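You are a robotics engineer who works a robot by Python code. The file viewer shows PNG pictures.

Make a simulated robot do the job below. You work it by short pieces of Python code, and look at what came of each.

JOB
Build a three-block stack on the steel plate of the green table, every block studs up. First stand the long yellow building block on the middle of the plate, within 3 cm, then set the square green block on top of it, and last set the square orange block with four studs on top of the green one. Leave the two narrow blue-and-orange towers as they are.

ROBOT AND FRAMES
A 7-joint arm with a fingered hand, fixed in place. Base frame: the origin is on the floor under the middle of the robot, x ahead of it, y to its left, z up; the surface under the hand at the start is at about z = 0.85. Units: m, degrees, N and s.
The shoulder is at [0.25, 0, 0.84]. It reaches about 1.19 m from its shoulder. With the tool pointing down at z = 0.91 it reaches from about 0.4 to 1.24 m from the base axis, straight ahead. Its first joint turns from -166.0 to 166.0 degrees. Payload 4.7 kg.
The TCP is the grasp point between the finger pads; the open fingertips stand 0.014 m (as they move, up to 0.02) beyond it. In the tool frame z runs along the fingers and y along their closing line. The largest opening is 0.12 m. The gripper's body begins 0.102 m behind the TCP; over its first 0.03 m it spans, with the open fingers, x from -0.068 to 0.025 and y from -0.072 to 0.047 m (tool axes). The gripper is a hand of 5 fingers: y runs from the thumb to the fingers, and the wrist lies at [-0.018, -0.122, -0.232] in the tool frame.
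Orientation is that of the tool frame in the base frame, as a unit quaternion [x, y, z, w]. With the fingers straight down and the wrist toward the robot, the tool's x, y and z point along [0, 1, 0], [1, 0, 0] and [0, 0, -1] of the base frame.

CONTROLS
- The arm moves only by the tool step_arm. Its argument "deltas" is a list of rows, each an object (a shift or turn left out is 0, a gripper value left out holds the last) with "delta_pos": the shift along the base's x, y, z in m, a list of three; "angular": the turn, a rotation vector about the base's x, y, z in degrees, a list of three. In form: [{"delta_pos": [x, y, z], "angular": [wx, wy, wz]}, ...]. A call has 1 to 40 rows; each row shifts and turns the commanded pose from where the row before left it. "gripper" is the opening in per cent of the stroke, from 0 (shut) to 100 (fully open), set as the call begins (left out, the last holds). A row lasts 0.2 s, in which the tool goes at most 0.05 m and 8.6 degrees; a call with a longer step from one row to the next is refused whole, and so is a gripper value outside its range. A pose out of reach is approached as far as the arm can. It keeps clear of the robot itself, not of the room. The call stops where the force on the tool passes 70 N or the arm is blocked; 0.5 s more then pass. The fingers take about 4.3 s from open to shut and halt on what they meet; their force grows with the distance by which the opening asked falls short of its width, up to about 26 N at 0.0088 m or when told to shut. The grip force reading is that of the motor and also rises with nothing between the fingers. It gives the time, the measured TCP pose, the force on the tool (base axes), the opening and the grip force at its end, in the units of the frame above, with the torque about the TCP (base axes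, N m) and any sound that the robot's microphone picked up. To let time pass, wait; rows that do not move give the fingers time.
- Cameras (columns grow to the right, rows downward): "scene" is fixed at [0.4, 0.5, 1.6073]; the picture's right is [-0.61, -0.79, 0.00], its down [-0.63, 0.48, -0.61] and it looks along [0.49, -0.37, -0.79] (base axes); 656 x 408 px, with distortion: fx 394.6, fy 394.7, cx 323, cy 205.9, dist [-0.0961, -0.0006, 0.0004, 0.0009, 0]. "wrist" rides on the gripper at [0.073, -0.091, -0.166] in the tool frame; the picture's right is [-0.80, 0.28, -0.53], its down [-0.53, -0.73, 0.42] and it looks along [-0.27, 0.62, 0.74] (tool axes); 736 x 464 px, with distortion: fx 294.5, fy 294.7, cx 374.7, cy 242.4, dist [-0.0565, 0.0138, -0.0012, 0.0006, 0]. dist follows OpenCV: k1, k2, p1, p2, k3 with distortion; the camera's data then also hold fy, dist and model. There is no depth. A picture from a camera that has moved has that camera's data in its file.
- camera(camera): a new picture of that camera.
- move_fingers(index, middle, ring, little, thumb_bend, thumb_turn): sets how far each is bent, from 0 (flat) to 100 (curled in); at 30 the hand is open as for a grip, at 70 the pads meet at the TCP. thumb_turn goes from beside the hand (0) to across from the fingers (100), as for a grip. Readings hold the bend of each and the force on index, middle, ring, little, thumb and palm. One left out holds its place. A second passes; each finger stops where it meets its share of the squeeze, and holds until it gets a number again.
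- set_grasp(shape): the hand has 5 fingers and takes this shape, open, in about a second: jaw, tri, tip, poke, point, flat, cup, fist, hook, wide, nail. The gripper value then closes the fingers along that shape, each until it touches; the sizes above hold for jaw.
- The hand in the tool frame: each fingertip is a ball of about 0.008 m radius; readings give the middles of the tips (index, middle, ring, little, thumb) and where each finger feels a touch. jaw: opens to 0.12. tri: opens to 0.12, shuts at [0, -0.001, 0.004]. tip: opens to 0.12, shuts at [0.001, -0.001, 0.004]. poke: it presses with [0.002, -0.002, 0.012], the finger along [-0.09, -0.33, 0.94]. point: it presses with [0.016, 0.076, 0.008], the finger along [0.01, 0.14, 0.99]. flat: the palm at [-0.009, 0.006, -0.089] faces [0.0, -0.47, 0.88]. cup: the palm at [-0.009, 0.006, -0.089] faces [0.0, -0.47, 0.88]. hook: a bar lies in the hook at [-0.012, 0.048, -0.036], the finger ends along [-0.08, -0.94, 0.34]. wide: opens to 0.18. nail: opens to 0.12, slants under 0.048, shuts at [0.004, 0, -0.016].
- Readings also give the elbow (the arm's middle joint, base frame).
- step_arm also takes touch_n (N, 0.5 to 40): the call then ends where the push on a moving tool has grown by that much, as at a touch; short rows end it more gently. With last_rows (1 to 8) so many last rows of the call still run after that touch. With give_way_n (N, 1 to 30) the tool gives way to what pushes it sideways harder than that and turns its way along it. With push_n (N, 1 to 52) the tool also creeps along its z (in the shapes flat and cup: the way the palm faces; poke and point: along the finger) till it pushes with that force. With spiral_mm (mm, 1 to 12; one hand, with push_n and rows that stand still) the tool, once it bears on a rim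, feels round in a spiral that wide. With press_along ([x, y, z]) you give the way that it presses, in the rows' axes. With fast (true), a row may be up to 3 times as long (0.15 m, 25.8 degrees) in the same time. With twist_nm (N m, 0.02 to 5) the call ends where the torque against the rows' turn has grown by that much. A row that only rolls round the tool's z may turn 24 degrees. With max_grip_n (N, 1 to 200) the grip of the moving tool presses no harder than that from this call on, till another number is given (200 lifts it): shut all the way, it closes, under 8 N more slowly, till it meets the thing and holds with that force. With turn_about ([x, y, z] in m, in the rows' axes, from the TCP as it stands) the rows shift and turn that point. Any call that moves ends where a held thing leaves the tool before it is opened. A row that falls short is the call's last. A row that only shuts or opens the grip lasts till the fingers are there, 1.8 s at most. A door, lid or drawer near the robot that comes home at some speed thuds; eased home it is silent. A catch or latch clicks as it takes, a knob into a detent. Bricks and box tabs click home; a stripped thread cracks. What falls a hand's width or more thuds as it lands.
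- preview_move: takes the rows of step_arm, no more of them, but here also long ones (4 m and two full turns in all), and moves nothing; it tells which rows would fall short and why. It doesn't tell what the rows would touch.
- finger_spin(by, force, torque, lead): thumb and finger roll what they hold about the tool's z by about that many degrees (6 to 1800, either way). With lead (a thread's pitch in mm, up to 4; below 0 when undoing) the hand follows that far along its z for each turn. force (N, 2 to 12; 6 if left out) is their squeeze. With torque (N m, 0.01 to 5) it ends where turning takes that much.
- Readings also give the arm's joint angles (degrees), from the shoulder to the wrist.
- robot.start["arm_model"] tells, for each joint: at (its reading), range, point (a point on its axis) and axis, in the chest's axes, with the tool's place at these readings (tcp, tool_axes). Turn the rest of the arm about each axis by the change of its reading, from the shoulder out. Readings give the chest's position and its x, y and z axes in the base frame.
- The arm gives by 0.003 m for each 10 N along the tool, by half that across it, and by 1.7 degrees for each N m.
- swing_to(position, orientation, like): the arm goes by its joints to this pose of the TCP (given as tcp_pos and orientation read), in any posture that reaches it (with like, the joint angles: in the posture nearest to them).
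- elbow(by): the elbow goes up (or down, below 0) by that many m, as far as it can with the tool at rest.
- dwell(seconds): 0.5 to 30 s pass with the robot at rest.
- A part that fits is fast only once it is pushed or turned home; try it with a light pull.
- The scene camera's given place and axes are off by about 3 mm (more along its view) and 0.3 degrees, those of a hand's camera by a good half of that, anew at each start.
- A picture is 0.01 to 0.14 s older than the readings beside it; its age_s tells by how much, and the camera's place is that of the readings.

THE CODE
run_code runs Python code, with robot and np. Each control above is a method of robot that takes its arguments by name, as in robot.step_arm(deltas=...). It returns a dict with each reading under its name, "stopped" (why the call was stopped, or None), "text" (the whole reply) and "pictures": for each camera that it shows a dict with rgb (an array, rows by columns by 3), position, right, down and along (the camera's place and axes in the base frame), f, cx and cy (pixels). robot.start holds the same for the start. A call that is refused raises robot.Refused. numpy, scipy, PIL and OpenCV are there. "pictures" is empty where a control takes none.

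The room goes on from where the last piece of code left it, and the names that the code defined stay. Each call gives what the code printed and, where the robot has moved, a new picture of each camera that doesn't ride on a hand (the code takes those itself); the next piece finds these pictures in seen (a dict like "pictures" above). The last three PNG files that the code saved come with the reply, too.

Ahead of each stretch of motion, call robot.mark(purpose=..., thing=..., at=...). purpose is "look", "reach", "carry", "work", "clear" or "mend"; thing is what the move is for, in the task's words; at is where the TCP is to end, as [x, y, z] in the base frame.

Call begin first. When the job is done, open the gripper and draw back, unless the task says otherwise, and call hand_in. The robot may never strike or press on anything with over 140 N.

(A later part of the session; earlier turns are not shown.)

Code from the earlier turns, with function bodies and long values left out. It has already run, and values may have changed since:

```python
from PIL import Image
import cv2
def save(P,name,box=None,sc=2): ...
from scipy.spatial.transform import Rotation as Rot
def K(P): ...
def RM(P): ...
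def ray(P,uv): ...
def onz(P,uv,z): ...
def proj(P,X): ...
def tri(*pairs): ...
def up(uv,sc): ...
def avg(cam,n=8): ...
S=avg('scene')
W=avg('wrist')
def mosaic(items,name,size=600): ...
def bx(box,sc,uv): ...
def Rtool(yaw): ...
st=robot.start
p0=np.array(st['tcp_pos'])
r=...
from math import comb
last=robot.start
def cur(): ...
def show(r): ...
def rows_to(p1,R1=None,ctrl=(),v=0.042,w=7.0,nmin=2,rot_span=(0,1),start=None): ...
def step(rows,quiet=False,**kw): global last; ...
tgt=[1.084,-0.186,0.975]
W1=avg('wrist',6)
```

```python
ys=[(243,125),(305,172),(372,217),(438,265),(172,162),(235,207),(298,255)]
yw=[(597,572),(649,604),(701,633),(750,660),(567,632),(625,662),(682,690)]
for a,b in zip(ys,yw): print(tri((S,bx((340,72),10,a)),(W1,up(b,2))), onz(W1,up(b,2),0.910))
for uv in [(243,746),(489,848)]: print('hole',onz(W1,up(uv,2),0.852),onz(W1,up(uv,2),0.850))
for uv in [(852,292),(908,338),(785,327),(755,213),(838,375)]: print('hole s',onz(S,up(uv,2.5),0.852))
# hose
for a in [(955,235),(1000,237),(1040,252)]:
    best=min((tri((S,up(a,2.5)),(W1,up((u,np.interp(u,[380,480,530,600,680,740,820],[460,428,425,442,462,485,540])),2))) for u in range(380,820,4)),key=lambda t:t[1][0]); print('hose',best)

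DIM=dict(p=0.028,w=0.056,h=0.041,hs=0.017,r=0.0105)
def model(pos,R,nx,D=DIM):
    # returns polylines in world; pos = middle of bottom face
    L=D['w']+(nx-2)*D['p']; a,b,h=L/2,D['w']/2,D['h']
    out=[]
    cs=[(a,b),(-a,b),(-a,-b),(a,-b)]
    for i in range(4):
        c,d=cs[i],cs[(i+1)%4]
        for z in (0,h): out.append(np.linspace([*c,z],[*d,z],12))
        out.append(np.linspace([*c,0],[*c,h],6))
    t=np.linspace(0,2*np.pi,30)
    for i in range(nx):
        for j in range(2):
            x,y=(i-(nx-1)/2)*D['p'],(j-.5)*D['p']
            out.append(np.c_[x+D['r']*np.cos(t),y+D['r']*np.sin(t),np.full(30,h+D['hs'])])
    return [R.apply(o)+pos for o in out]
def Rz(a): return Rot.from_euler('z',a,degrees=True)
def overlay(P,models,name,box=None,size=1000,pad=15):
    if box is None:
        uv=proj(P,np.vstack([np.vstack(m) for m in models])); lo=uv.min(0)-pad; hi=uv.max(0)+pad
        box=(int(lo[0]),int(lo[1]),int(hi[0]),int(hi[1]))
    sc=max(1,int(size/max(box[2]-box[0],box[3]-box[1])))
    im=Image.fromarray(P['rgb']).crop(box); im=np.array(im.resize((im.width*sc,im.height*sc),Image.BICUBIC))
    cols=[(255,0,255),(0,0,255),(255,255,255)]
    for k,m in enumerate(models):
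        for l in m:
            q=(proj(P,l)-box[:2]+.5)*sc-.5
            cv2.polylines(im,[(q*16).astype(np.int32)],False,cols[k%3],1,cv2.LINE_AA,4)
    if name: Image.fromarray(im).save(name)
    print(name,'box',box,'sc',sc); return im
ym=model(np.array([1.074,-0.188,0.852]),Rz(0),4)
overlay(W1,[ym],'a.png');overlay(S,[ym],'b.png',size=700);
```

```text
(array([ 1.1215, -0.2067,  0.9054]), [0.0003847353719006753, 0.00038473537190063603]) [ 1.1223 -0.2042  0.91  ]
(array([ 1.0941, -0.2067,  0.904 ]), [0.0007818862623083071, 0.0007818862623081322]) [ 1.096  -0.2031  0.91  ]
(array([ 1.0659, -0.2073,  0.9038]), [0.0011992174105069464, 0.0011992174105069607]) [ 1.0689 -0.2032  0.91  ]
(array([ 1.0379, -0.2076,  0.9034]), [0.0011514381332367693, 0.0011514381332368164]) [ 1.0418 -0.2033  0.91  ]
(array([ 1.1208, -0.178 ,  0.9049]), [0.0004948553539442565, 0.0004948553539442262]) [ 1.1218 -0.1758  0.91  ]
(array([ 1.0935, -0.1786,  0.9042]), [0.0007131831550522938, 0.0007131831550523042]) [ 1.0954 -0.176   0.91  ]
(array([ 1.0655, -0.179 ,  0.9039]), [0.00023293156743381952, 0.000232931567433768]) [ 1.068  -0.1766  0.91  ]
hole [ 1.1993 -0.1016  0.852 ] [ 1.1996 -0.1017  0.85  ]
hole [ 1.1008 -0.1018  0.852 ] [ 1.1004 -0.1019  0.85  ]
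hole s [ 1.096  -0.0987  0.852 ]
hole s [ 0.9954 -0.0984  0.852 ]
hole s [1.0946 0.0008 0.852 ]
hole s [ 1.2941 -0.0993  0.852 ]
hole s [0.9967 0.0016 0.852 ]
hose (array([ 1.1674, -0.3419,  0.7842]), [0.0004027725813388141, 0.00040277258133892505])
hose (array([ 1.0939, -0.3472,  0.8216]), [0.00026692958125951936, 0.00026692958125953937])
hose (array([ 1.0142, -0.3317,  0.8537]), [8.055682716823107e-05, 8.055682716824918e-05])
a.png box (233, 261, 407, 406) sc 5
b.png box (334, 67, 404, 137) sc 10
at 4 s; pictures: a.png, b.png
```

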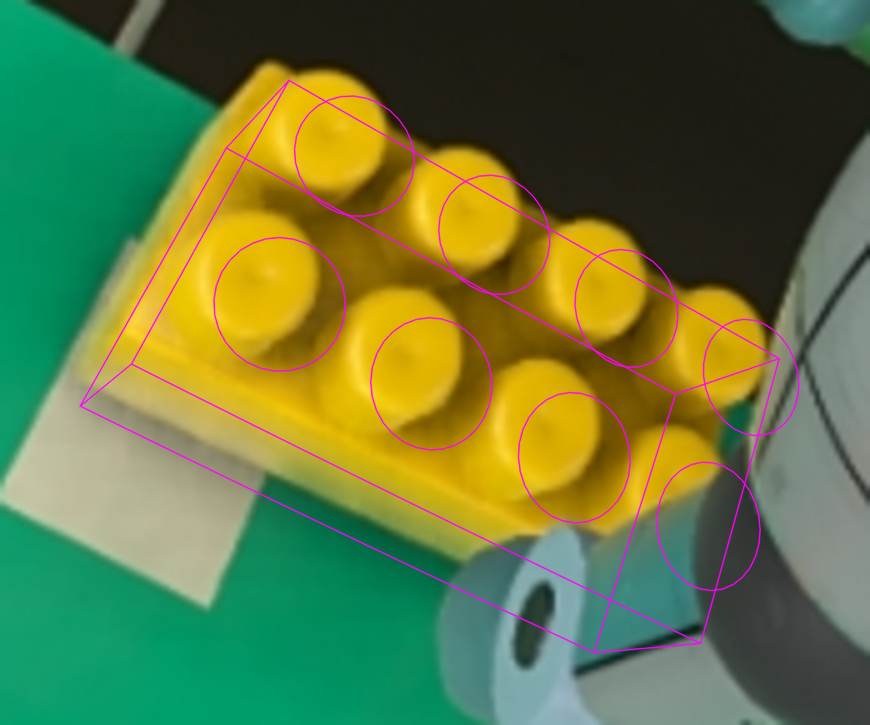

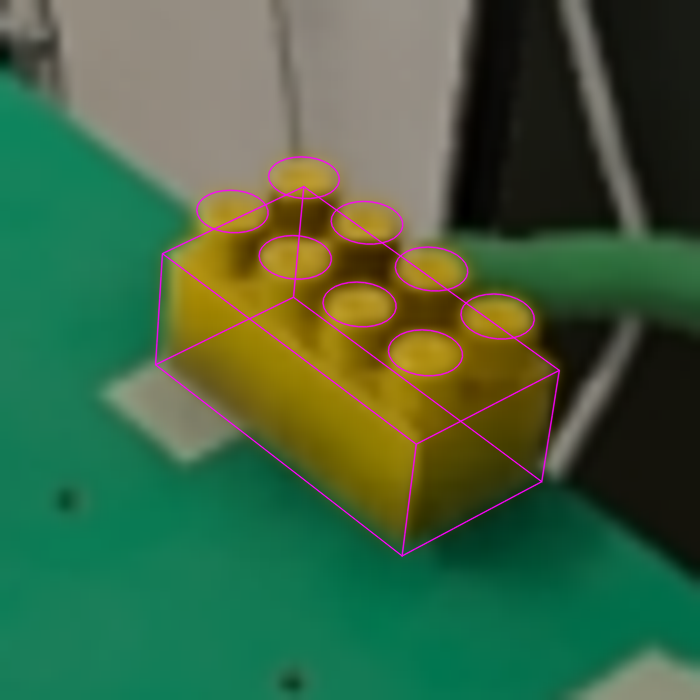

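```python
from scipy.optimize import least_squares
from scipy import ndimage as ndi
def holes(P,z=0.851):
    g=P['rgb'][...,1].astype(float); H,Wd=g.shape; out=[]
    rgb=P['rgb'].astype(float)
    for i in range(6,17):
        for j in range(-2,9):
            X=np.array([i*.1-0.002,j*.1,z])
            if (X-P['position'])@P['along']<0.05: continue
            c=RM(P)@(X-P['position'])
            if np.hypot(c[0],c[1])/c[2]>1.6: continue
            uv=proj(P,X)[0]; rad=int(np.ceil(P['f']*0.012/c[2]))+2
            u,v=np.round(uv).astype(int)
            if not(2*rad<u<Wd-2*rad and 2*rad<v<H-2*rad): continue
            sub=ndi.gaussian_filter(g[v-rad:v+rad+1,u-rad:u+rad+1],0.8); k=np.unravel_index(sub.argmin(),sub.shape)
            u+=k[1]-rad; v+=k[0]-rad; rad-=1
            sub=g[v-rad:v+rad+1,u-rad:u+rad+1]; sr=rgb[v-rad:v+rad+1,u-rad:u+rad+1]
            bd=np.r_[sr[0],sr[-1],sr[:,0],sr[:,-1]]
            bg=np.median(bd[:,1])
            if bd[:,1].std()>6 or bd[:,0].std()>12 or (bd[:,1]-bd[:,0]).min()<25 or sub.min()>0.75*bg: continue
            wgt=np.clip((bg-sub)/bg-0.08,0,0.27); yy,xx=np.mgrid[-rad:rad+1,-rad:rad+1]
            out.append((i,j,u+(wgt*xx).sum()/wgt.sum(),v+(wgt*yy).sum()/wgt.sum()))
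    return np.array(out)
def corr(P,x):
    Q=dict(P); M=RM(P).T; U,_,Vt=np.linalg.svd(M); M=U@Vt
    Q['position']=P['position']+M@x[:3]; M2=M@Rot.from_rotvec(x[3:6]).as_matrix()
    Q['right'],Q['down'],Q['along']=M2.T; return Q
views=[('s',S,holes(S)),('w',W,holes(W)),('w',W1,holes(W1))]
print([len(v[2]) for v in views])
def calib():
    def res(x,full=False):
        r=[]
        for t,P,h in views:
            if len(h)==0: continue
            Q=corr(P,x[:6] if t=='s' else x[6:12])
            X=np.c_[(h[:,0]-10)*x[16],(h[:,1]-3)*x[17],np.zeros(len(h))]
            X=Rot.from_rotvec([0,0,x[15]]).apply(X)+x[12:15]
            r.append((proj(Q,X)-h[:,2:]).ravel()/0.4)
        if full: return r
        return np.r_[np.concatenate(r),x[:3]/[.003,.003,.005],x[3:6]/0.005,x[6:9]/[.0017,.0017,.003],x[9:12]/0.003,(x[14]-.85)/0.004]
    x0=np.r_[np.zeros(12),1,.3,.85,0,.1,.1]
    o=least_squares(res,x0,loss='soft_l1',x_scale=0.001,f_scale=2)
    print(o.x[:6],o.x[6:12],o.x[12:],[round(0.4*np.sqrt(np.mean(r**2)),2) for r in res(o.x,True)])
    print('sd',np.sqrt(np.diag(np.linalg.inv(o.jac.T@o.jac))))
    return o.x
CX=calib()
def cs(P): return corr(P,CX[:6])
def cw(P): return corr(P,CX[6:12])
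for a,b in zip(ys,yw): print(tri((cs(S),bx((340,72),10,a)),(cw(W1),up(b,2))))
for h in views[0][2]: print(h[:2],onz(cs(S),h[2:],CX[14])[:2]*1000-h[:2]*100)
```

```text
[58, 20, 2]
[ 0.0013  0.0014 -0.0019 -0.0002 -0.0009 -0.0023] [ 0.0009  0.0008 -0.0012 -0.0037  0.003   0.0017] [0.9981 0.2993 0.8482 0.0005 0.1001 0.0999] [np.float64(0.14), np.float64(0.12), np.float64(0.11)]
sd [0.002  0.0018 0.0034 0.001  0.0015 0.0018 0.0013 0.0012 0.002  0.0014
 0.0015 0.0018 0.0014 0.0021 0.002  0.0021 0.0003 0.0003]
(array([ 1.1198, -0.2049,  0.9064]), [9.4296207756676e-05, 9.429620775648964e-05])
(array([ 1.0924, -0.2049,  0.9051]), [0.0005569779059495945, 0.0005569779059496266])
(array([ 1.0642, -0.2054,  0.905 ]), [0.0010385756659484504, 0.0010385756659484437])
(array([ 1.0361, -0.2057,  0.9046]), [0.0010531294632838799, 0.001053129463283914])
(array([ 1.1192, -0.1764,  0.9057]), [0.0002430153768123057, 0.00024301537681214482])
(array([ 1.0918, -0.177 ,  0.9051]), [0.0005238161270895846, 0.0005238161270895068])
(array([ 1.0638, -0.1772,  0.9048]), [0.0001064194934296252, 0.00010641949342947165])
[ 7. -1.] [-1.9864 -0.5494]
[7. 0.] [-1.7119 -0.3023]
[7. 6.] [-2.1025 -0.9052]
[8. 1.] [-2.2894 -0.6558]
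[8. 2.] [-3.5507 -0.561 ]
[8. 3.] [-2.1798 -1.1983]
[8. 4.] [-2.6633 -1.008 ]
[8. 5.] [-2.1767 -0.7025]
[8. 7.] [-1.9114 -0.9119]
[9. 1.] [-1.8607 -0.9439]
[9. 2.] [-2.2803 -0.6037]
[9. 3.] [-1.74   -1.0231]
[9. 7.] [-2.159  -1.0629]
[10. -1.] [-1.8096 -0.6012]
[10.  0.] [-1.4794 -0.1767]
[10.  1.] [-1.1861  0.4765]
[10.  6.] [-1.798  -0.7939]
[10.  7.] [-2.1704 -0.7714]
[11. -1.] [-1.0674  0.1762]
[11.  5.] [-1.4501 -0.9164]
[11.  6.] [-2.0632 -0.4939]
[11.  7.] [-1.9254 -0.8274]
[12. -1.] [0.1052 0.2637]
[12.  1.] [-1.6037 -1.8918]
[12.  4.] [-2.0677 -0.0913]
[12.  5.] [-1.5181 -0.8427]
[12.  6.] [-2.014  -0.8352]
[12.  7.] [-1.9699 -0.9918]
[13.  0.] [-1.7452  0.0855]
[13.  1.] [-1.7451 -1.0606]
[13.  2.] [-2.4618 -0.5176]
[13.  3.] [-2.0218 -0.1934]
[13.  4.] [-1.718  -1.0235]
[13.  5.] [-1.9873 -0.6962]
[13.  6.] [-1.9354 -0.7657]
[13.  7.] [-1.605  -0.9768]
[14.  0.] [-0.8401  0.0002]
[14.  1.] [-1.8466  0.3311]
[14.  2.] [-1.9134 -1.1056]
[14.  3.] [-1.5591 -0.522 ]
[14.  4.] [-1.3955 -0.3174]
[14.  5.] [-1.4672 -0.2376]
[14.  6.] [-1.7279 -0.4885]
[14.  7.] [-1.6932 -0.904 ]
[15.  1.] [-0.3499 -0.553 ]
[15.  2.] [-1.6728  0.2751]
[15.  3.] [-1.7637 -0.4499]
[15.  4.] [-1.0875 -0.5053]
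[15.  5.] [-1.59   -0.5102]
[15.  6.] [-2.1512  0.1748]
[15.  7.] [-1.4602 -0.5451]
[16.  1.] [-0.9673 -0.6841]
[16.  2.] [-1.3033  0.0843]
[16.  3.] [-1.4491 -1.2093]
[16.  4.] [-1.341  -0.6855]
[16.  5.] [-1.9867  0.2457]
[16.  6.] [-1.7123 -0.8209]
[16.  7.] [-1.87   -1.6123]
at 4 s; pictures: none, as the robot has not moved
```

```python
robot.mark(purpose='reach',thing='long yellow block',at=[1.080,-0.191,0.877])
last=robot.set_grasp(shape='tri'); show(last)
Wt=avg('wrist',2); save(Wt,'w.png',sc=1.5)
```

```text
time: 5.0
tcp_pos: [1.0834, -0.186, 0.9757]
orientation: [1.0, -0.002, -0.001, -0.001]
force: [-1.0, 0.5, -0.2]
moment: [0.0, 0.04, -0.02]
finger_gap: 0.1137
grasp_force: 0.1
shape: tri
bend: [30.0, 30.0, 92.0, 94.0, 33.0, 98.0]
finger forces: [0.1, 0.0, 0.0, 0.0, 0.0, 0.1]
fingertips: [[0.0102, 0.0679, 0.0038], [-0.0105, 0.0679, 0.0046], [-0.0295, -0.0093, -0.0596], [-0.044, -0.0115, -0.0689], [0.0004, -0.0689, 0.0038]]
joint angles: [4.5, 47.3, 1.9, 36.3, -36.8, 91.1, 83.8]
elbow: [0.6402, -0.0303, 1.1336]
chest position: [0.2499, 0.0001, 0.839]
chest axes: [[1.0, 0.0, -0.0001], [0.0, 1.0, 0.0], [0.0001, 0.0, 1.0]]
at 5 s; pictures: scene, w.png
```

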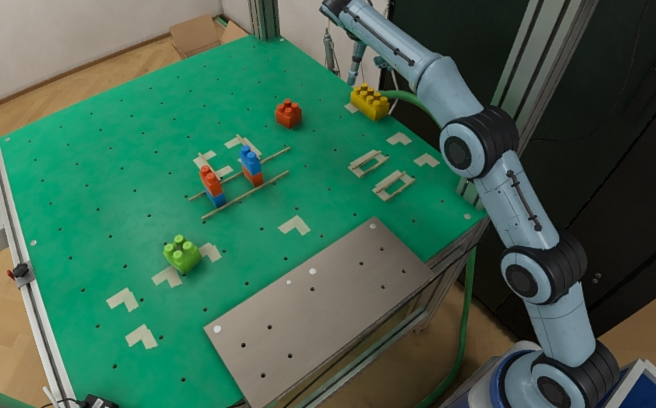

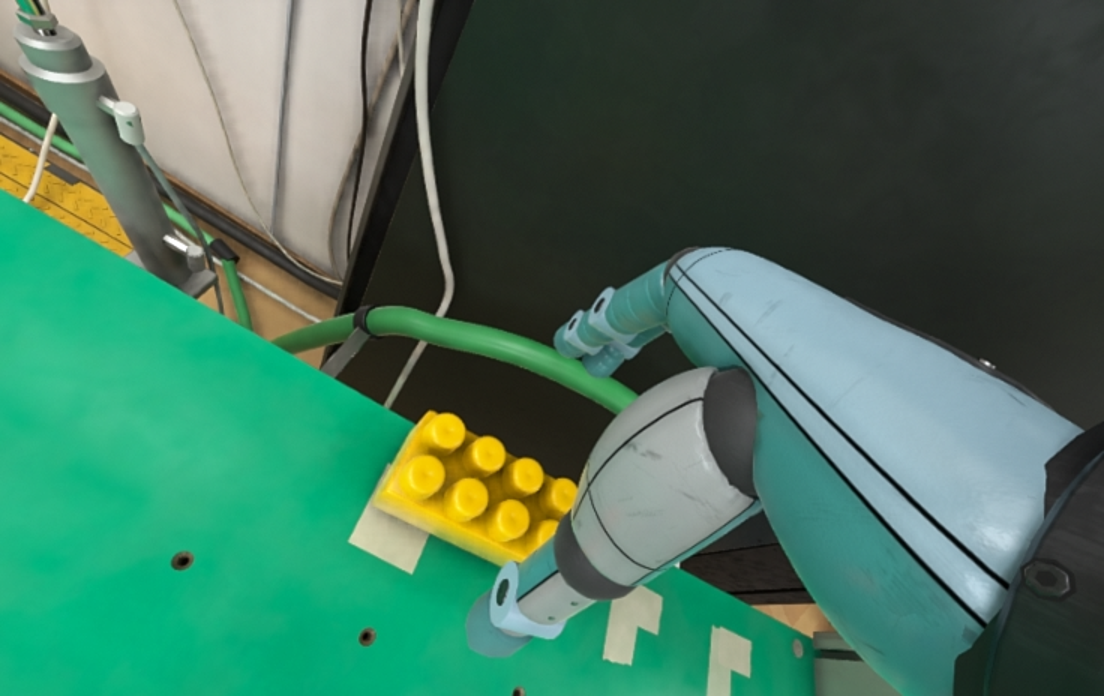

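```python
step(rows_to([1.079,-0.191,0.880],Rtool(-89.6),ctrl=[[1.079,-0.191,0.94]],v=0.022),gripper=68)
W2=avg('wrist',4); save(W2,'w.png',sc=2)
```

```text
time: 9.3
tcp_pos: [1.08, -0.1934, 0.9101]
orientation: [1.0, 0.003, 0.015, -0.026]
force: [1.2, -4.1, 45.0]
moment: [2.06, 0.02, -0.06]
finger_gap: 0.0819
grasp_force: 0.0
shape: tri
bend: [43.0, 43.0, 95.0, 96.0, 42.0, 99.0]
finger forces: [0.0, 0.0, 0.0, 0.0, 49.5, 0.1]
fingertips: [[0.0102, 0.0482, 0.0057], [-0.0094, 0.0487, 0.0036], [-0.029, -0.0077, -0.0656], [-0.043, -0.0089, -0.0741], [0.0, -0.0495, 0.0028]]
touch: [-, -, -, -, [-0.0003, -0.0484, 0.0073]]
joint angles: [5.8, 41.6, 8.3, 45.8, -34.2, 80.4, 89.0]
elbow: [0.6253, -0.037, 1.1468]
joints allow a turn about the tool's z of: [30.0, -170.0]
chest position: [0.2481, -0.0009, 0.8411]
chest axes: [[1.0, -0.0005, 0.0015], [0.0005, 1.0, -0.0001], [-0.0015, 0.0001, 1.0]]
at 9 s; pictures: scene, w.png
```

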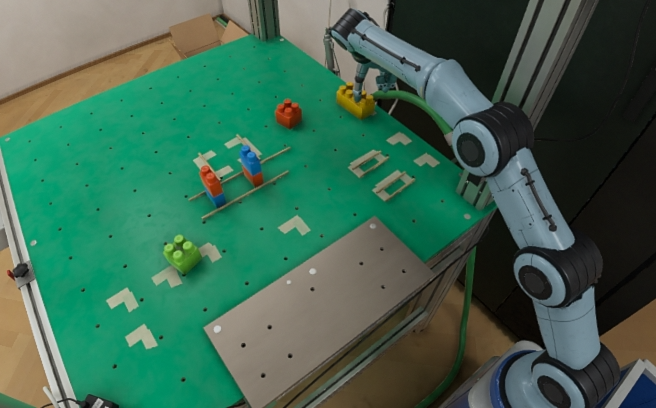

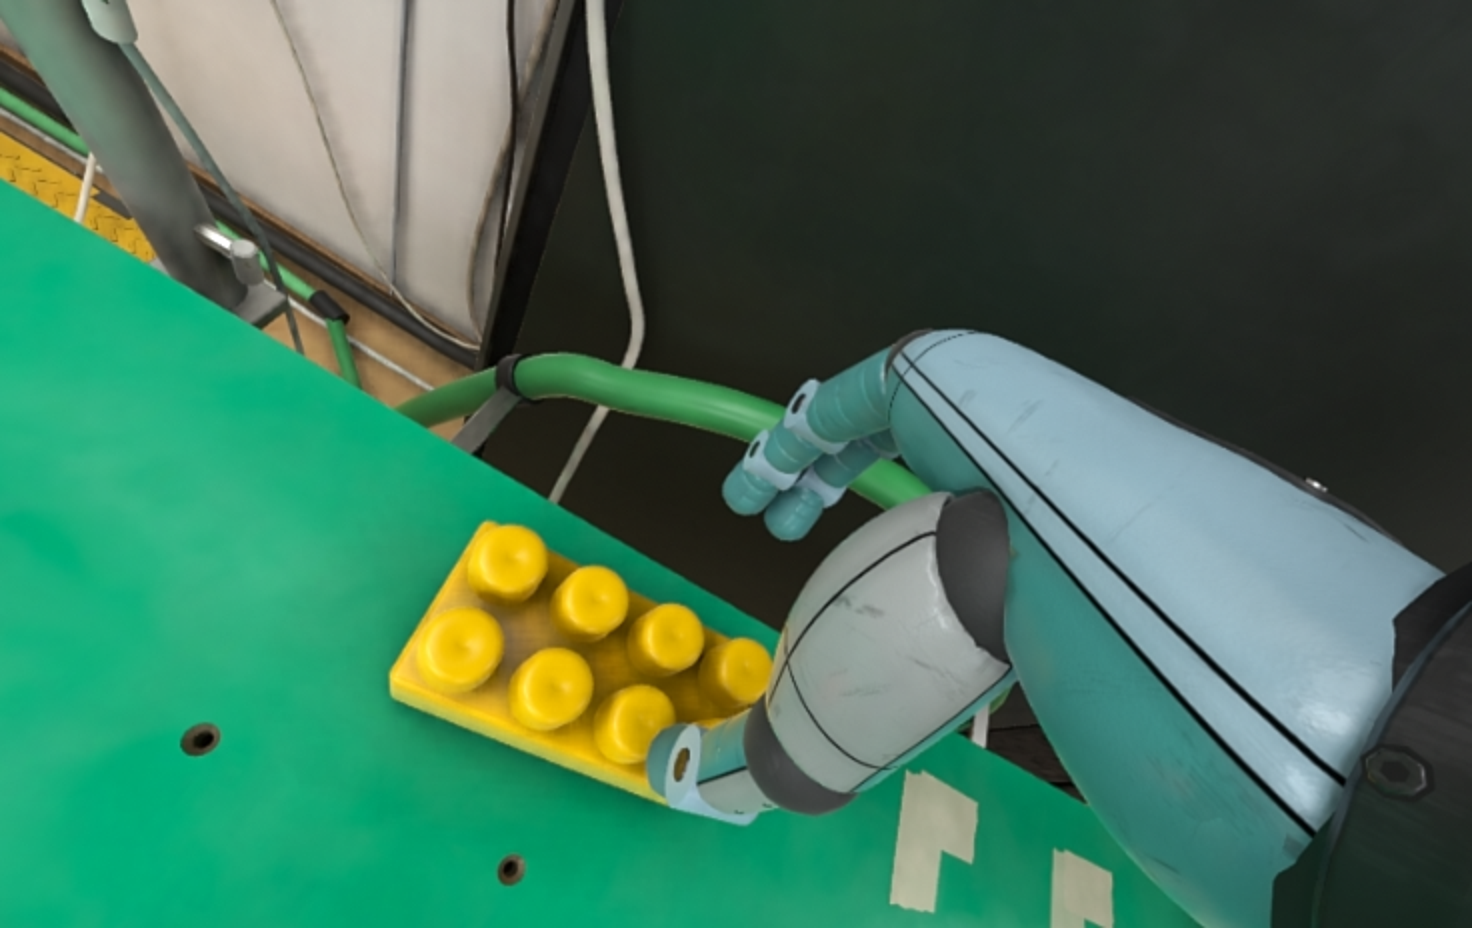

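```python
print(last['stopped'])
for uv in [(510,559),(592,598),(670,636),(741,669),(464,647),(556,687)]: print(onz(cw(W2),up(uv,2),0.905))
robot.mark(purpose='mend',thing='long yellow block',at=[1.079,-0.191,0.935])
step([{'delta_pos':[0,0,d]} for d in (0.015,0.02,0.015,0.005)])
W3=avg('wrist',4); save(W3,'w.png',sc=2)
```

```text
None
[ 1.151  -0.1717  0.905 ]
[ 1.1238 -0.1733  0.905 ]
[ 1.0958 -0.1745  0.905 ]
[ 1.0684 -0.176   0.905 ]
[ 1.1486 -0.1437  0.905 ]
[ 1.1211 -0.1451  0.905 ]
time: 10.9
tcp_pos: [1.081, -0.1915, 0.9344]
orientation: [1.0, 0.002, 0.002, 0.001]
force: [0.1, -0.4, -0.6]
moment: [0.02, -0.02, 0.0]
finger_gap: 0.085
grasp_force: 0.0
shape: tri
bend: [43.0, 43.0, 95.0, 96.0, 41.0, 99.0]
finger forces: [0.0, 0.1, 0.0, 0.0, 0.0, 0.0]
fingertips: [[0.0102, 0.0482, 0.0057], [-0.0094, 0.0487, 0.0036], [-0.029, -0.0077, -0.0656], [-0.043, -0.0089, -0.0741], [-0.0004, -0.0517, 0.0039]]
joint angles: [4.8, 43.1, 6.4, 43.0, -37.2, 84.6, 87.6]
elbow: [0.6283, -0.0323, 1.1427]
joints allow a turn about the tool's z of: [20.0, -160.0]
chest position: [0.25, -0.0004, 0.8398]
chest axes: [[1.0, 0.0, -0.0001], [0.0, 1.0, 0.0], [0.0001, 0.0, 1.0]]
at 11 s; pictures: scene, w.png
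```

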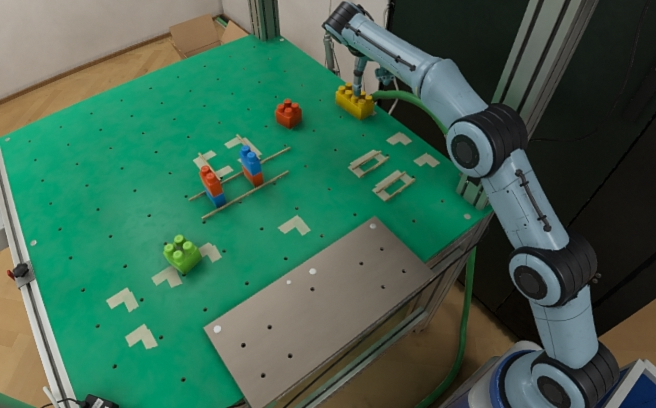

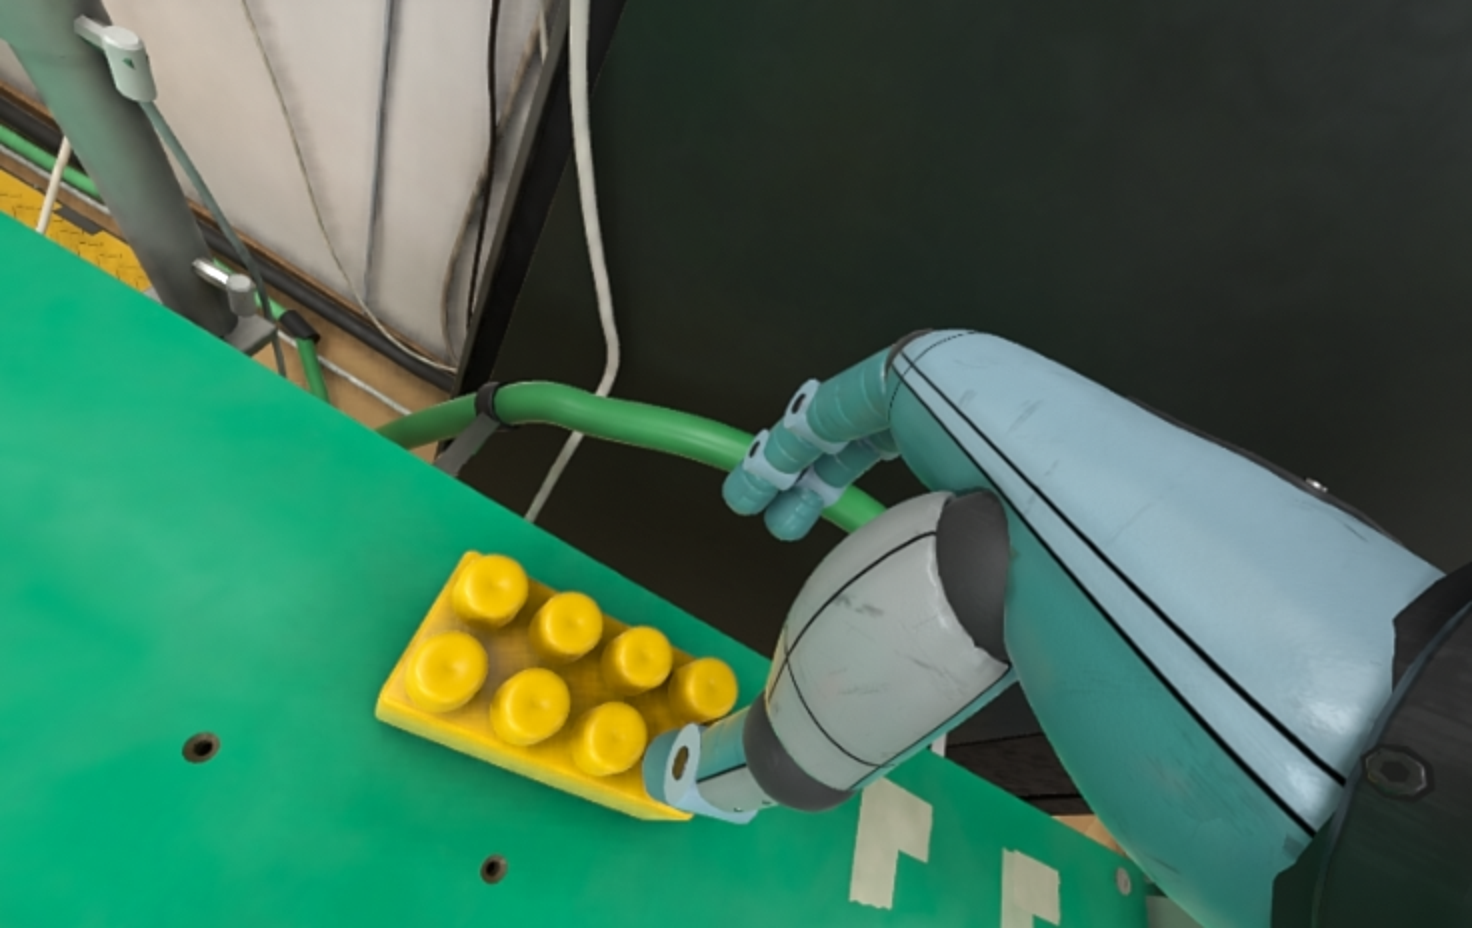

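```python
def fit2d(pts,loc):
    pts=np.array(pts)[:,:2]; loc=np.array(loc,float)
    a=pts-pts.mean(0); b=loc-loc.mean(0)
    z=((a[:,0]+1j*a[:,1])*np.conj(b[:,0]+1j*b[:,1])).sum()/(b**2).sum()
    c=complex(*pts.mean(0))-z*complex(*loc.mean(0))
    return np.array([c.real,c.imag]),np.degrees(np.angle(z)),abs(z)
pts=[onz(cw(W3),up(uv,2),0.905) for uv in [(496,586),(572,621),(644,654),(710,685),(453,665),(536,701),(614,735)]]
c,yaw,pitch=fit2d(pts,[(1.5,-.5),(.5,-.5),(-.5,-.5),(-1.5,-.5),(1.5,.5),(.5,.5),(-.5,.5)]); print(c,yaw,pitch)
assert np.linalg.norm(c-[1.108,-0.160])<0.005
robot.mark(purpose='reach',thing='long yellow block',at=[c[0],c[1],0.880])
step(rows_to([c[0],c[1],0.924],Rtool(-90+yaw),ctrl=[[c[0]-0.003,c[1]-0.003,0.935]],v=0.02),quiet=True)
print(last['tcp_pos'],last['force'])
step(rows_to([c[0],c[1],0.880],Rtool(-90+yaw),v=0.006),touch_n=6); print(last['stopped'])
W4=avg('wrist',4); save(W4,'w.png',sc=2)
```

```text
[ 1.1073 -0.1581] 3.359963847699538 0.027696951457672564
[1.1059, -0.159, 0.9239] [-0.2, -0.3, 0.3]
time: 14.7
tcp_pos: [1.1082, -0.1575, 0.8814]
orientation: [1.0, 0.03, -0.001, 0.0]
force: [0.5, 0.0, 1.0]
moment: [-0.01, 0.01, 0.01]
finger_gap: 0.085
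grasp_force: 0.1
shape: tri
bend: [43.0, 43.0, 95.0, 96.0, 41.0, 99.0]
finger forces: [0.0, 0.0, 0.0, 0.0, 0.1, 0.0]
fingertips: [[0.0102, 0.0482, 0.0057], [-0.0094, 0.0487, 0.0036], [-0.029, -0.0077, -0.0656], [-0.043, -0.0089, -0.0741], [-0.0004, -0.0517, 0.0039]]
joint angles: [2.5, 46.5, 7.6, 41.9, -37.2, 81.7, 88.7]
elbow: [0.6463, -0.0159, 1.1119]
joints allow a turn about the tool's z of: [20.0, -160.0]
chest position: [0.25, -0.0004, 0.8398]
chest axes: [[1.0, 0.0, -0.0002], [0.0, 1.0, 0.0], [0.0002, 0.0, 1.0]]
None
at 15 s; pictures: scene, w.png
```

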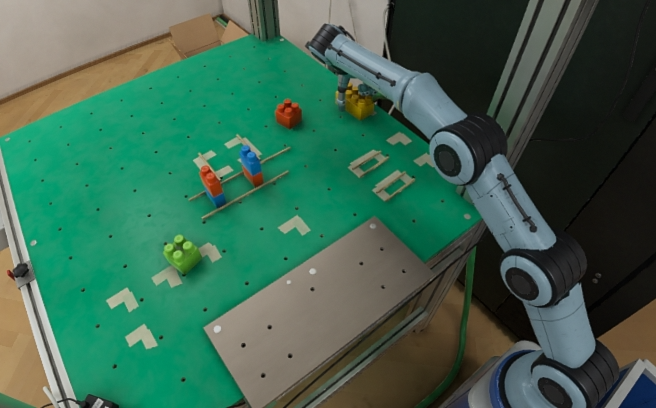

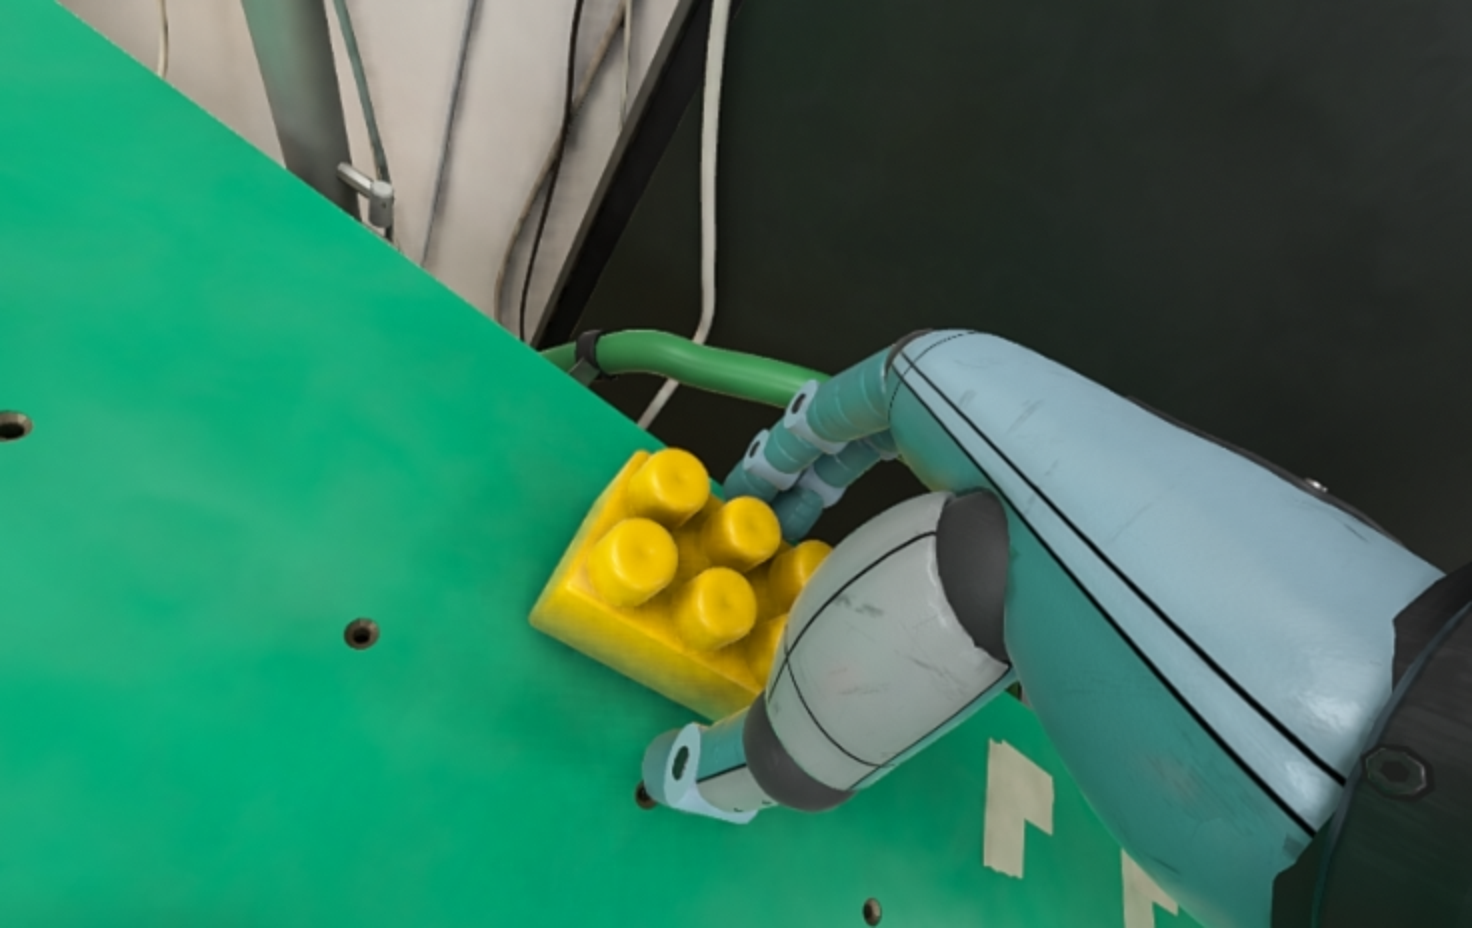

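```python
step([{}],gripper=0); print(last['stopped'])
W5=avg('wrist',4); save(W5,'w.png',sc=2)
```

```text
time: 17.2
tcp_pos: [1.1082, -0.1575, 0.8811]
orientation: [1.0, 0.031, -0.002, 0.0]
force: [-0.1, -0.8, 0.7]
mean force: [0.05, -0.09, -0.02]
moment: [0.02, 0.0, 0.03]
finger_gap: 0.0434
grasp_force: 26.2
shape: tri
bend: [57.0, 58.0, 99.0, 100.0, 55.0, 100.0]
finger forces: [13.1, 14.1, 0.0, 0.0, 27.1, 0.0]
fingertips: [[0.0111, 0.0263, 0.0054], [-0.0107, 0.0257, 0.0048], [-0.03, -0.0078, -0.0731], [-0.0427, -0.0091, -0.0806], [-0.0004, -0.0398, 0.004]]
touch: [[0.0102, 0.0223, 0.0056], [-0.0108, 0.0216, 0.005], -, -, [0.0004, -0.0342, 0.0034]]
joint angles: [2.5, 46.5, 7.6, 41.9, -37.2, 81.7, 88.7]
elbow: [0.6463, -0.0159, 1.1119]
joints allow a turn about the tool's z of: [20.0, -160.0]
chest position: [0.25, -0.0004, 0.8398]
chest axes: [[1.0, 0.0, -0.0002], [0.0, 1.0, 0.0], [0.0002, 0.0, 1.0]]
None
at 17 s; pictures: scene, w.png
```

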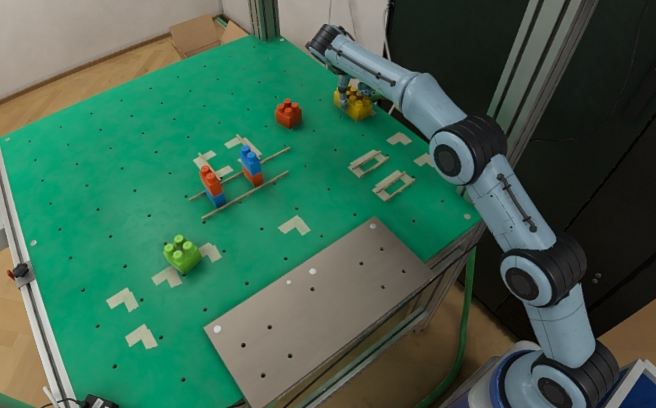

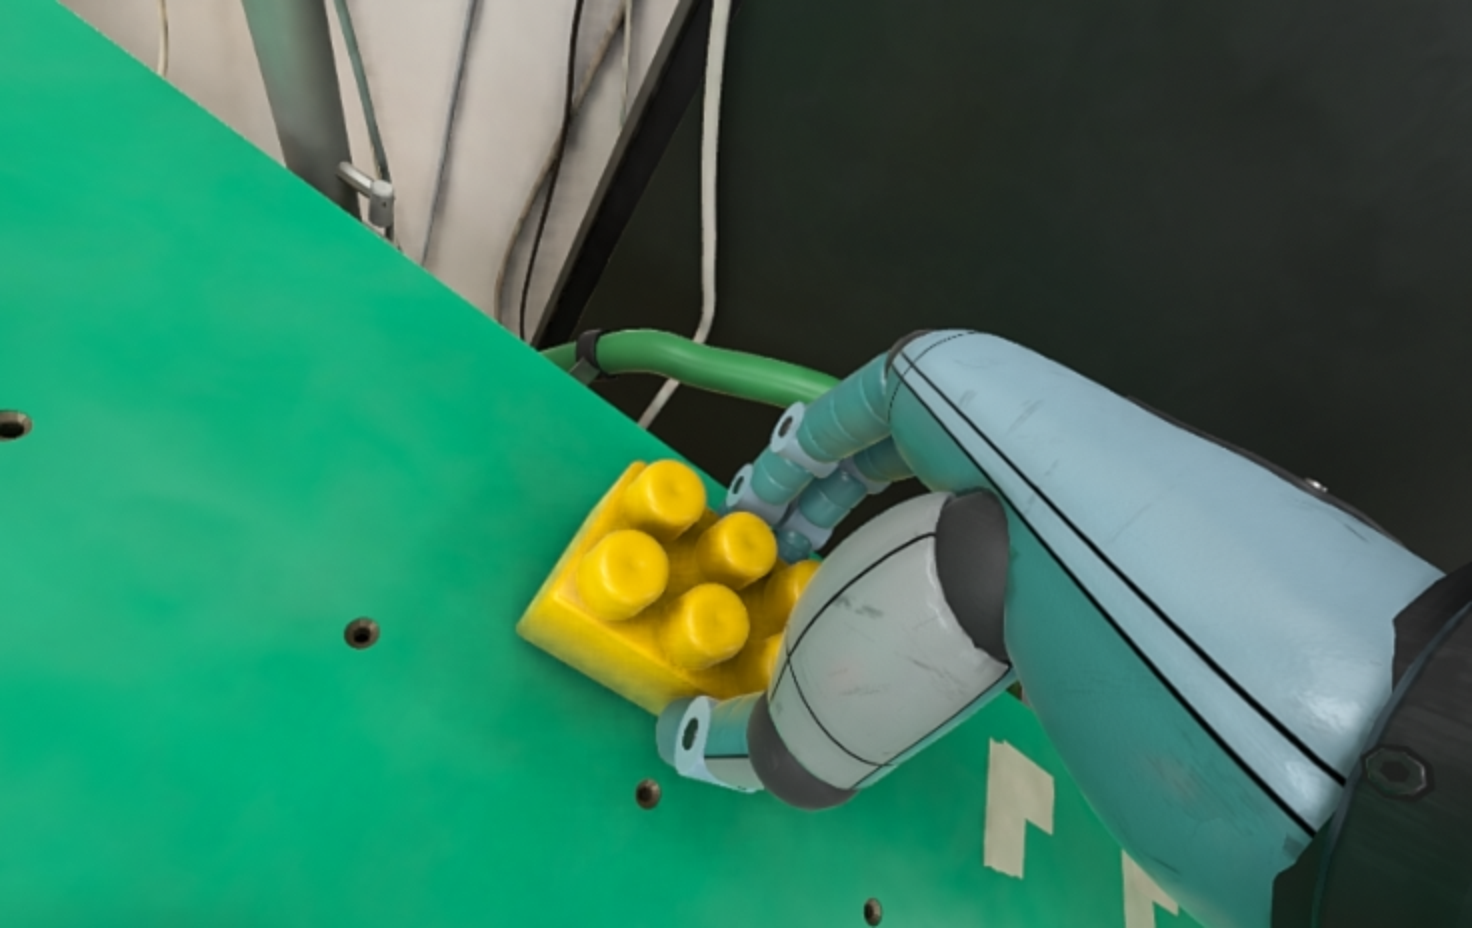

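```python
views+= [('w',P,holes(P)) for P in (W3,W4)]
print([len(v[2]) for v in views]); CX=calib()
for n,a,b in [('hole',(781,722),(190,402)),('hole',(903,658),(340,510)),('hole',(954,622),(417,552)),('hole',(1009,677),(355,635)),('hole',(958,717),(266,592)),('corner',(937,541),(527,508))]:
    print(n,tri((cs(S),up(a,2.5)),(cw(W),up(b,2))))
zp=CX[14]+0.012
print('plate',[onz(cs(S),up(a,2.5),zp) for a in [(937,541),(1083,684),(509,820),(626,1018),(665,1018)]], onz(cw(W),up((383,731),2),zp),onz(cw(W),up((0,561),2),zp))
rows=rows_to([0.670,0.297,0.912],Rtool(0),ctrl=[[1.108,-0.157,1.04],[0.9,0.05,1.0],[0.68,0.287,1.04]],rot_span=(0.2,0.92))
print(len(rows)); print(robot.preview_move(deltas=rows)['text'])
print(np.cumsum([r['delta_pos'] for r in rows],0)+cur()[0])
```

```text
[58, 20, 2, 1, 0]
[ 0.002   0.0008 -0.0002 -0.0001 -0.001  -0.0025] [ 0.0013  0.0008 -0.0002 -0.0037  0.0028  0.0018] [0.9978 0.2983 0.8485 0.0007 0.0999 0.0997] [np.float64(0.14), np.float64(0.12), np.float64(0.5), np.float64(0.83)]
sd [0.0021 0.0018 0.0034 0.001  0.0015 0.0018 0.0014 0.0012 0.0019 0.0014
 0.0015 0.0018 0.0014 0.002  0.002  0.0021 0.0003 0.0003]
hole (array([0.6981, 0.2977, 0.8616]), [5.5139385945126174e-05, 5.513938594505036e-05])
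hole (array([0.6832, 0.1781, 0.8607]), [7.022543288293754e-05, 7.02254328830009e-05])
hole (array([0.6832, 0.1185, 0.8606]), [0.0001421510063270806, 0.0001421510063271719])
hole (array([0.6136, 0.1183, 0.8609]), [0.0002181933018931418, 0.00021819330189308477])
hole (array([0.6127, 0.1784, 0.8611]), [1.9131794372331227e-05, 1.913179437247081e-05])
corner (array([0.76  , 0.0699, 0.8587]), [0.0002351306868700378, 0.0002351306868702991])
plate [array([0.7589, 0.0711, 0.8605]), array([0.5701, 0.0726, 0.8605]), array([0.7587, 0.5184, 0.8605]), array([0.5799, 0.5205, 0.8605]), array([0.5636, 0.4984, 0.8605])] [0.5689 0.0691 0.8605] [0.5669 0.2927 0.8605]
20
every row is in reach
fingertips at the last pose, as now bent (base frame): [[0.697, 0.307, 0.906], [0.696, 0.286, 0.906], [0.662, 0.268, 0.985], [0.661, 0.254, 0.992], [0.63, 0.297, 0.907]]
[[ 1.108  -0.1573  0.8893]
 [ 1.1043 -0.1536  0.9133]
 [ 1.088  -0.1371  0.9468]
 [ 1.0638 -0.1127  0.969 ]
 [ 1.0368 -0.0852  0.9832]
 [ 1.0088 -0.0566  0.9926]
 [ 0.9805 -0.0276  0.999 ]
 [ 0.952   0.0017  1.0032]
 [ 0.9234  0.0312  1.0058]
 [ 0.8949  0.0608  1.0071]
 [ 0.8664  0.0904  1.0071]
 [ 0.8379  0.12    1.006 ]
 [ 0.8096  0.1497  1.0035]
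 [ 0.7814  0.1793  0.9993]
 [ 0.7534  0.2087  0.993 ]
 [ 0.726   0.2377  0.9833]
 [ 0.6998  0.2654  0.968 ]
 [ 0.6782  0.2884  0.9423]
 [ 0.671   0.296   0.9201]
 [ 0.67    0.297   0.912 ]]
at 17 s; pictures: scene
```

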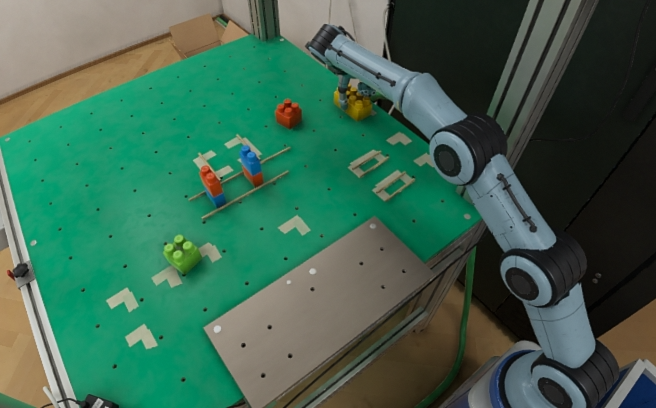

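```python
robot.mark(purpose='carry',thing='long yellow block',at=[0.669,0.296,0.893])
rows=rows_to([0.669,0.296,0.910],Rtool(0),ctrl=[[1.108,-0.157,1.04],[0.9,0.05,1.0],[0.675,0.29,1.04]],rot_span=(0.2,0.92))
step(rows); print(last['stopped'])
W6=avg('wrist',4); save(W6,'w.png',sc=2)
```

```text
time: 21.9
tcp_pos: [0.6681, 0.2965, 0.9091]
orientation: [0.706, 0.709, 0.002, -0.002]
force: [0.6, -0.1, -0.7]
moment: [0.0, -0.03, 0.02]
finger_gap: 0.0427
grasp_force: 26.3
shape: tri
bend: [57.0, 58.0, 100.0, 100.0, 55.0, 100.0]
finger forces: [12.9, 14.1, 0.0, 0.0, 27.1, 0.0]
fingertips: [[0.0111, 0.0263, 0.0054], [-0.0107, 0.0257, 0.0048], [-0.0294, -0.0047, -0.0792], [-0.0438, -0.0062, -0.0837], [-0.0004, -0.0398, 0.004]]
touch: [[0.0101, 0.0222, 0.005], [-0.0115, 0.0216, 0.005], -, -, [0.0003, -0.034, 0.0045]]
joint angles: [-43.0, -17.1, 25.0, 110.4, -39.4, 39.5, 68.9]
elbow: [0.2535, 0.0013, 1.3076]
joints allow a turn about the tool's z of: [130.0, -20.0]
chest position: [0.25, -0.0004, 0.8398]
chest axes: [[1.0, 0.0, -0.0001], [0.0, 1.0, -0.0001], [0.0001, 0.0001, 1.0]]
None
at 22 s; pictures: scene, w.png
```

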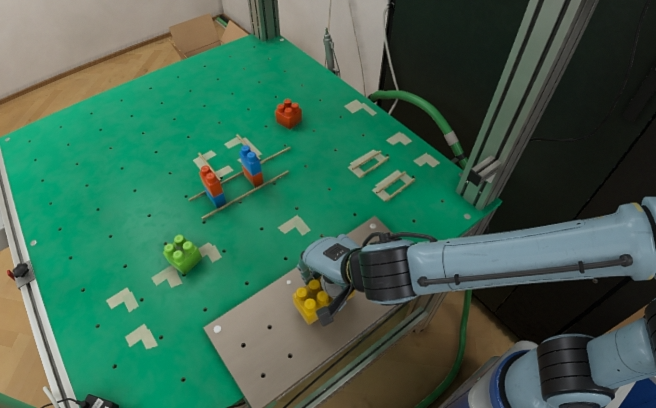

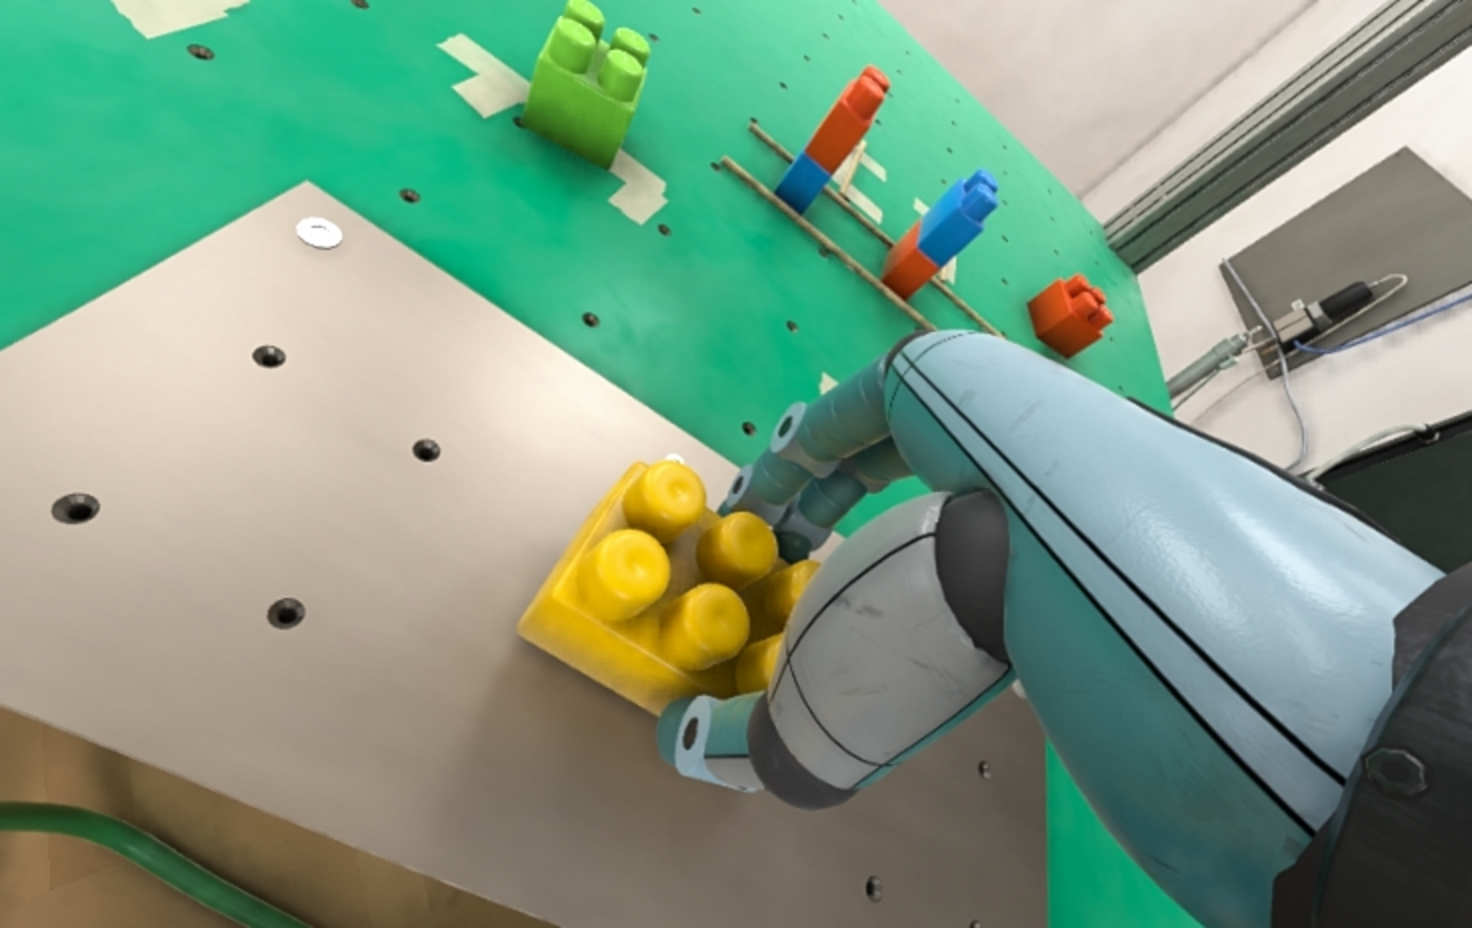

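```python
step([{'delta_pos':[0,0,-d]} for d in [0.004]*3+[0.002]*2+[0.0012]*6],touch_n=4); print(last['stopped'])
W7=avg('wrist',4)
```

```text
time: 24.3
tcp_pos: [0.6686, 0.2976, 0.8926]
orientation: [0.706, 0.709, 0.002, -0.002]
force: [-0.2, 0.1, 0.7]
moment: [-0.05, -0.05, 0.01]
finger_gap: 0.0427
grasp_force: 26.3
shape: tri
bend: [58.0, 58.0, 100.0, 100.0, 55.0, 100.0]
finger forces: [11.6, 16.0, 0.0, 0.0, 27.8, 0.0]
fingertips: [[0.0111, 0.0263, 0.0054], [-0.0098, 0.0258, 0.005], [-0.0294, -0.0047, -0.0792], [-0.0438, -0.0062, -0.0837], [-0.0004, -0.0398, 0.004]]
touch: [[0.0098, 0.0208, 0.0044], [-0.0094, 0.021, 0.0051], -, -, [-0.0013, -0.0343, 0.004]]
joint angles: [-43.0, -16.9, 26.4, 110.9, -41.1, 38.0, 71.0]
elbow: [0.2572, 0.0078, 1.3064]
joints allow a turn about the tool's z of: [130.0, -20.0]
chest position: [0.25, -0.0004, 0.8398]
chest axes: [[1.0, 0.0, -0.0001], [0.0, 1.0, 0.0], [0.0001, 0.0, 1.0]]
stopped in row 9: the force on the tool changed by as much as was asked; the commanded pose now lies on the row's line, as far along as the tool got
stopped in row 9: the force on the tool changed by as much as was asked; the commanded pose now lies on the row's line, as far along as the tool got
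at 24 s; pictures: scene
```

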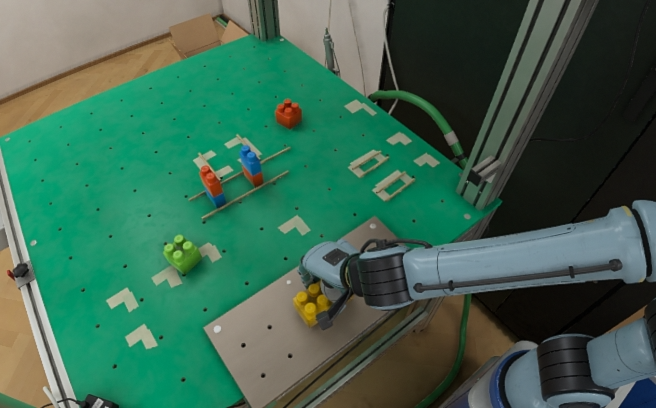

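```python
robot.mark(purpose='clear',thing='long yellow block',at=[0.669,0.298,0.965])
step([{}],gripper=72,quiet=True); print(last['finger_gap'],last['finger forces'],last['fingertips'])
assert max(last['finger forces'])<1
step(rows_to([0.669,0.298,0.965],v=0.03))
W8=avg('wrist',8); save(W8,'w.png',sc=2)
S8=avg('scene',4)
```

```text
0.087 [0.0, 0.0, 0.0, 0.1, 0.1, 0.0] [[0.0095, 0.0509, 0.0049], [-0.0094, 0.0511, 0.0049], [-0.0305, -0.0087, -0.0661], [-0.0441, -0.0099, -0.074], [-0.0006, -0.0528, 0.0043]]
time: 27.8
tcp_pos: [0.6699, 0.2965, 0.9632]
orientation: [0.706, 0.709, 0.002, -0.003]
force: [-0.2, -0.5, -0.4]
moment: [-0.01, 0.02, 0.02]
finger_gap: 0.087
grasp_force: 0.0
shape: tri
bend: [41.0, 41.0, 95.0, 96.0, 41.0, 99.0]
finger forces: [0.0, 0.0, 0.0, 0.0, 0.1, 0.1]
fingertips: [[0.0095, 0.0509, 0.0049], [-0.0094, 0.0511, 0.0049], [-0.0305, -0.0087, -0.0661], [-0.0441, -0.0099, -0.074], [-0.0006, -0.0528, 0.0043]]
joint angles: [-42.9, -17.2, 21.1, 107.3, -34.6, 45.2, 62.4]
elbow: [0.2398, -0.0086, 1.3134]
joints allow a turn about the tool's z of: [130.0, -30.0]
chest position: [0.25, -0.0004, 0.8398]
chest axes: [[1.0, 0.0, -0.0001], [0.0, 1.0, -0.0001], [0.0001, 0.0001, 1.0]]
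at 28 s; pictures: scene, w.png
```

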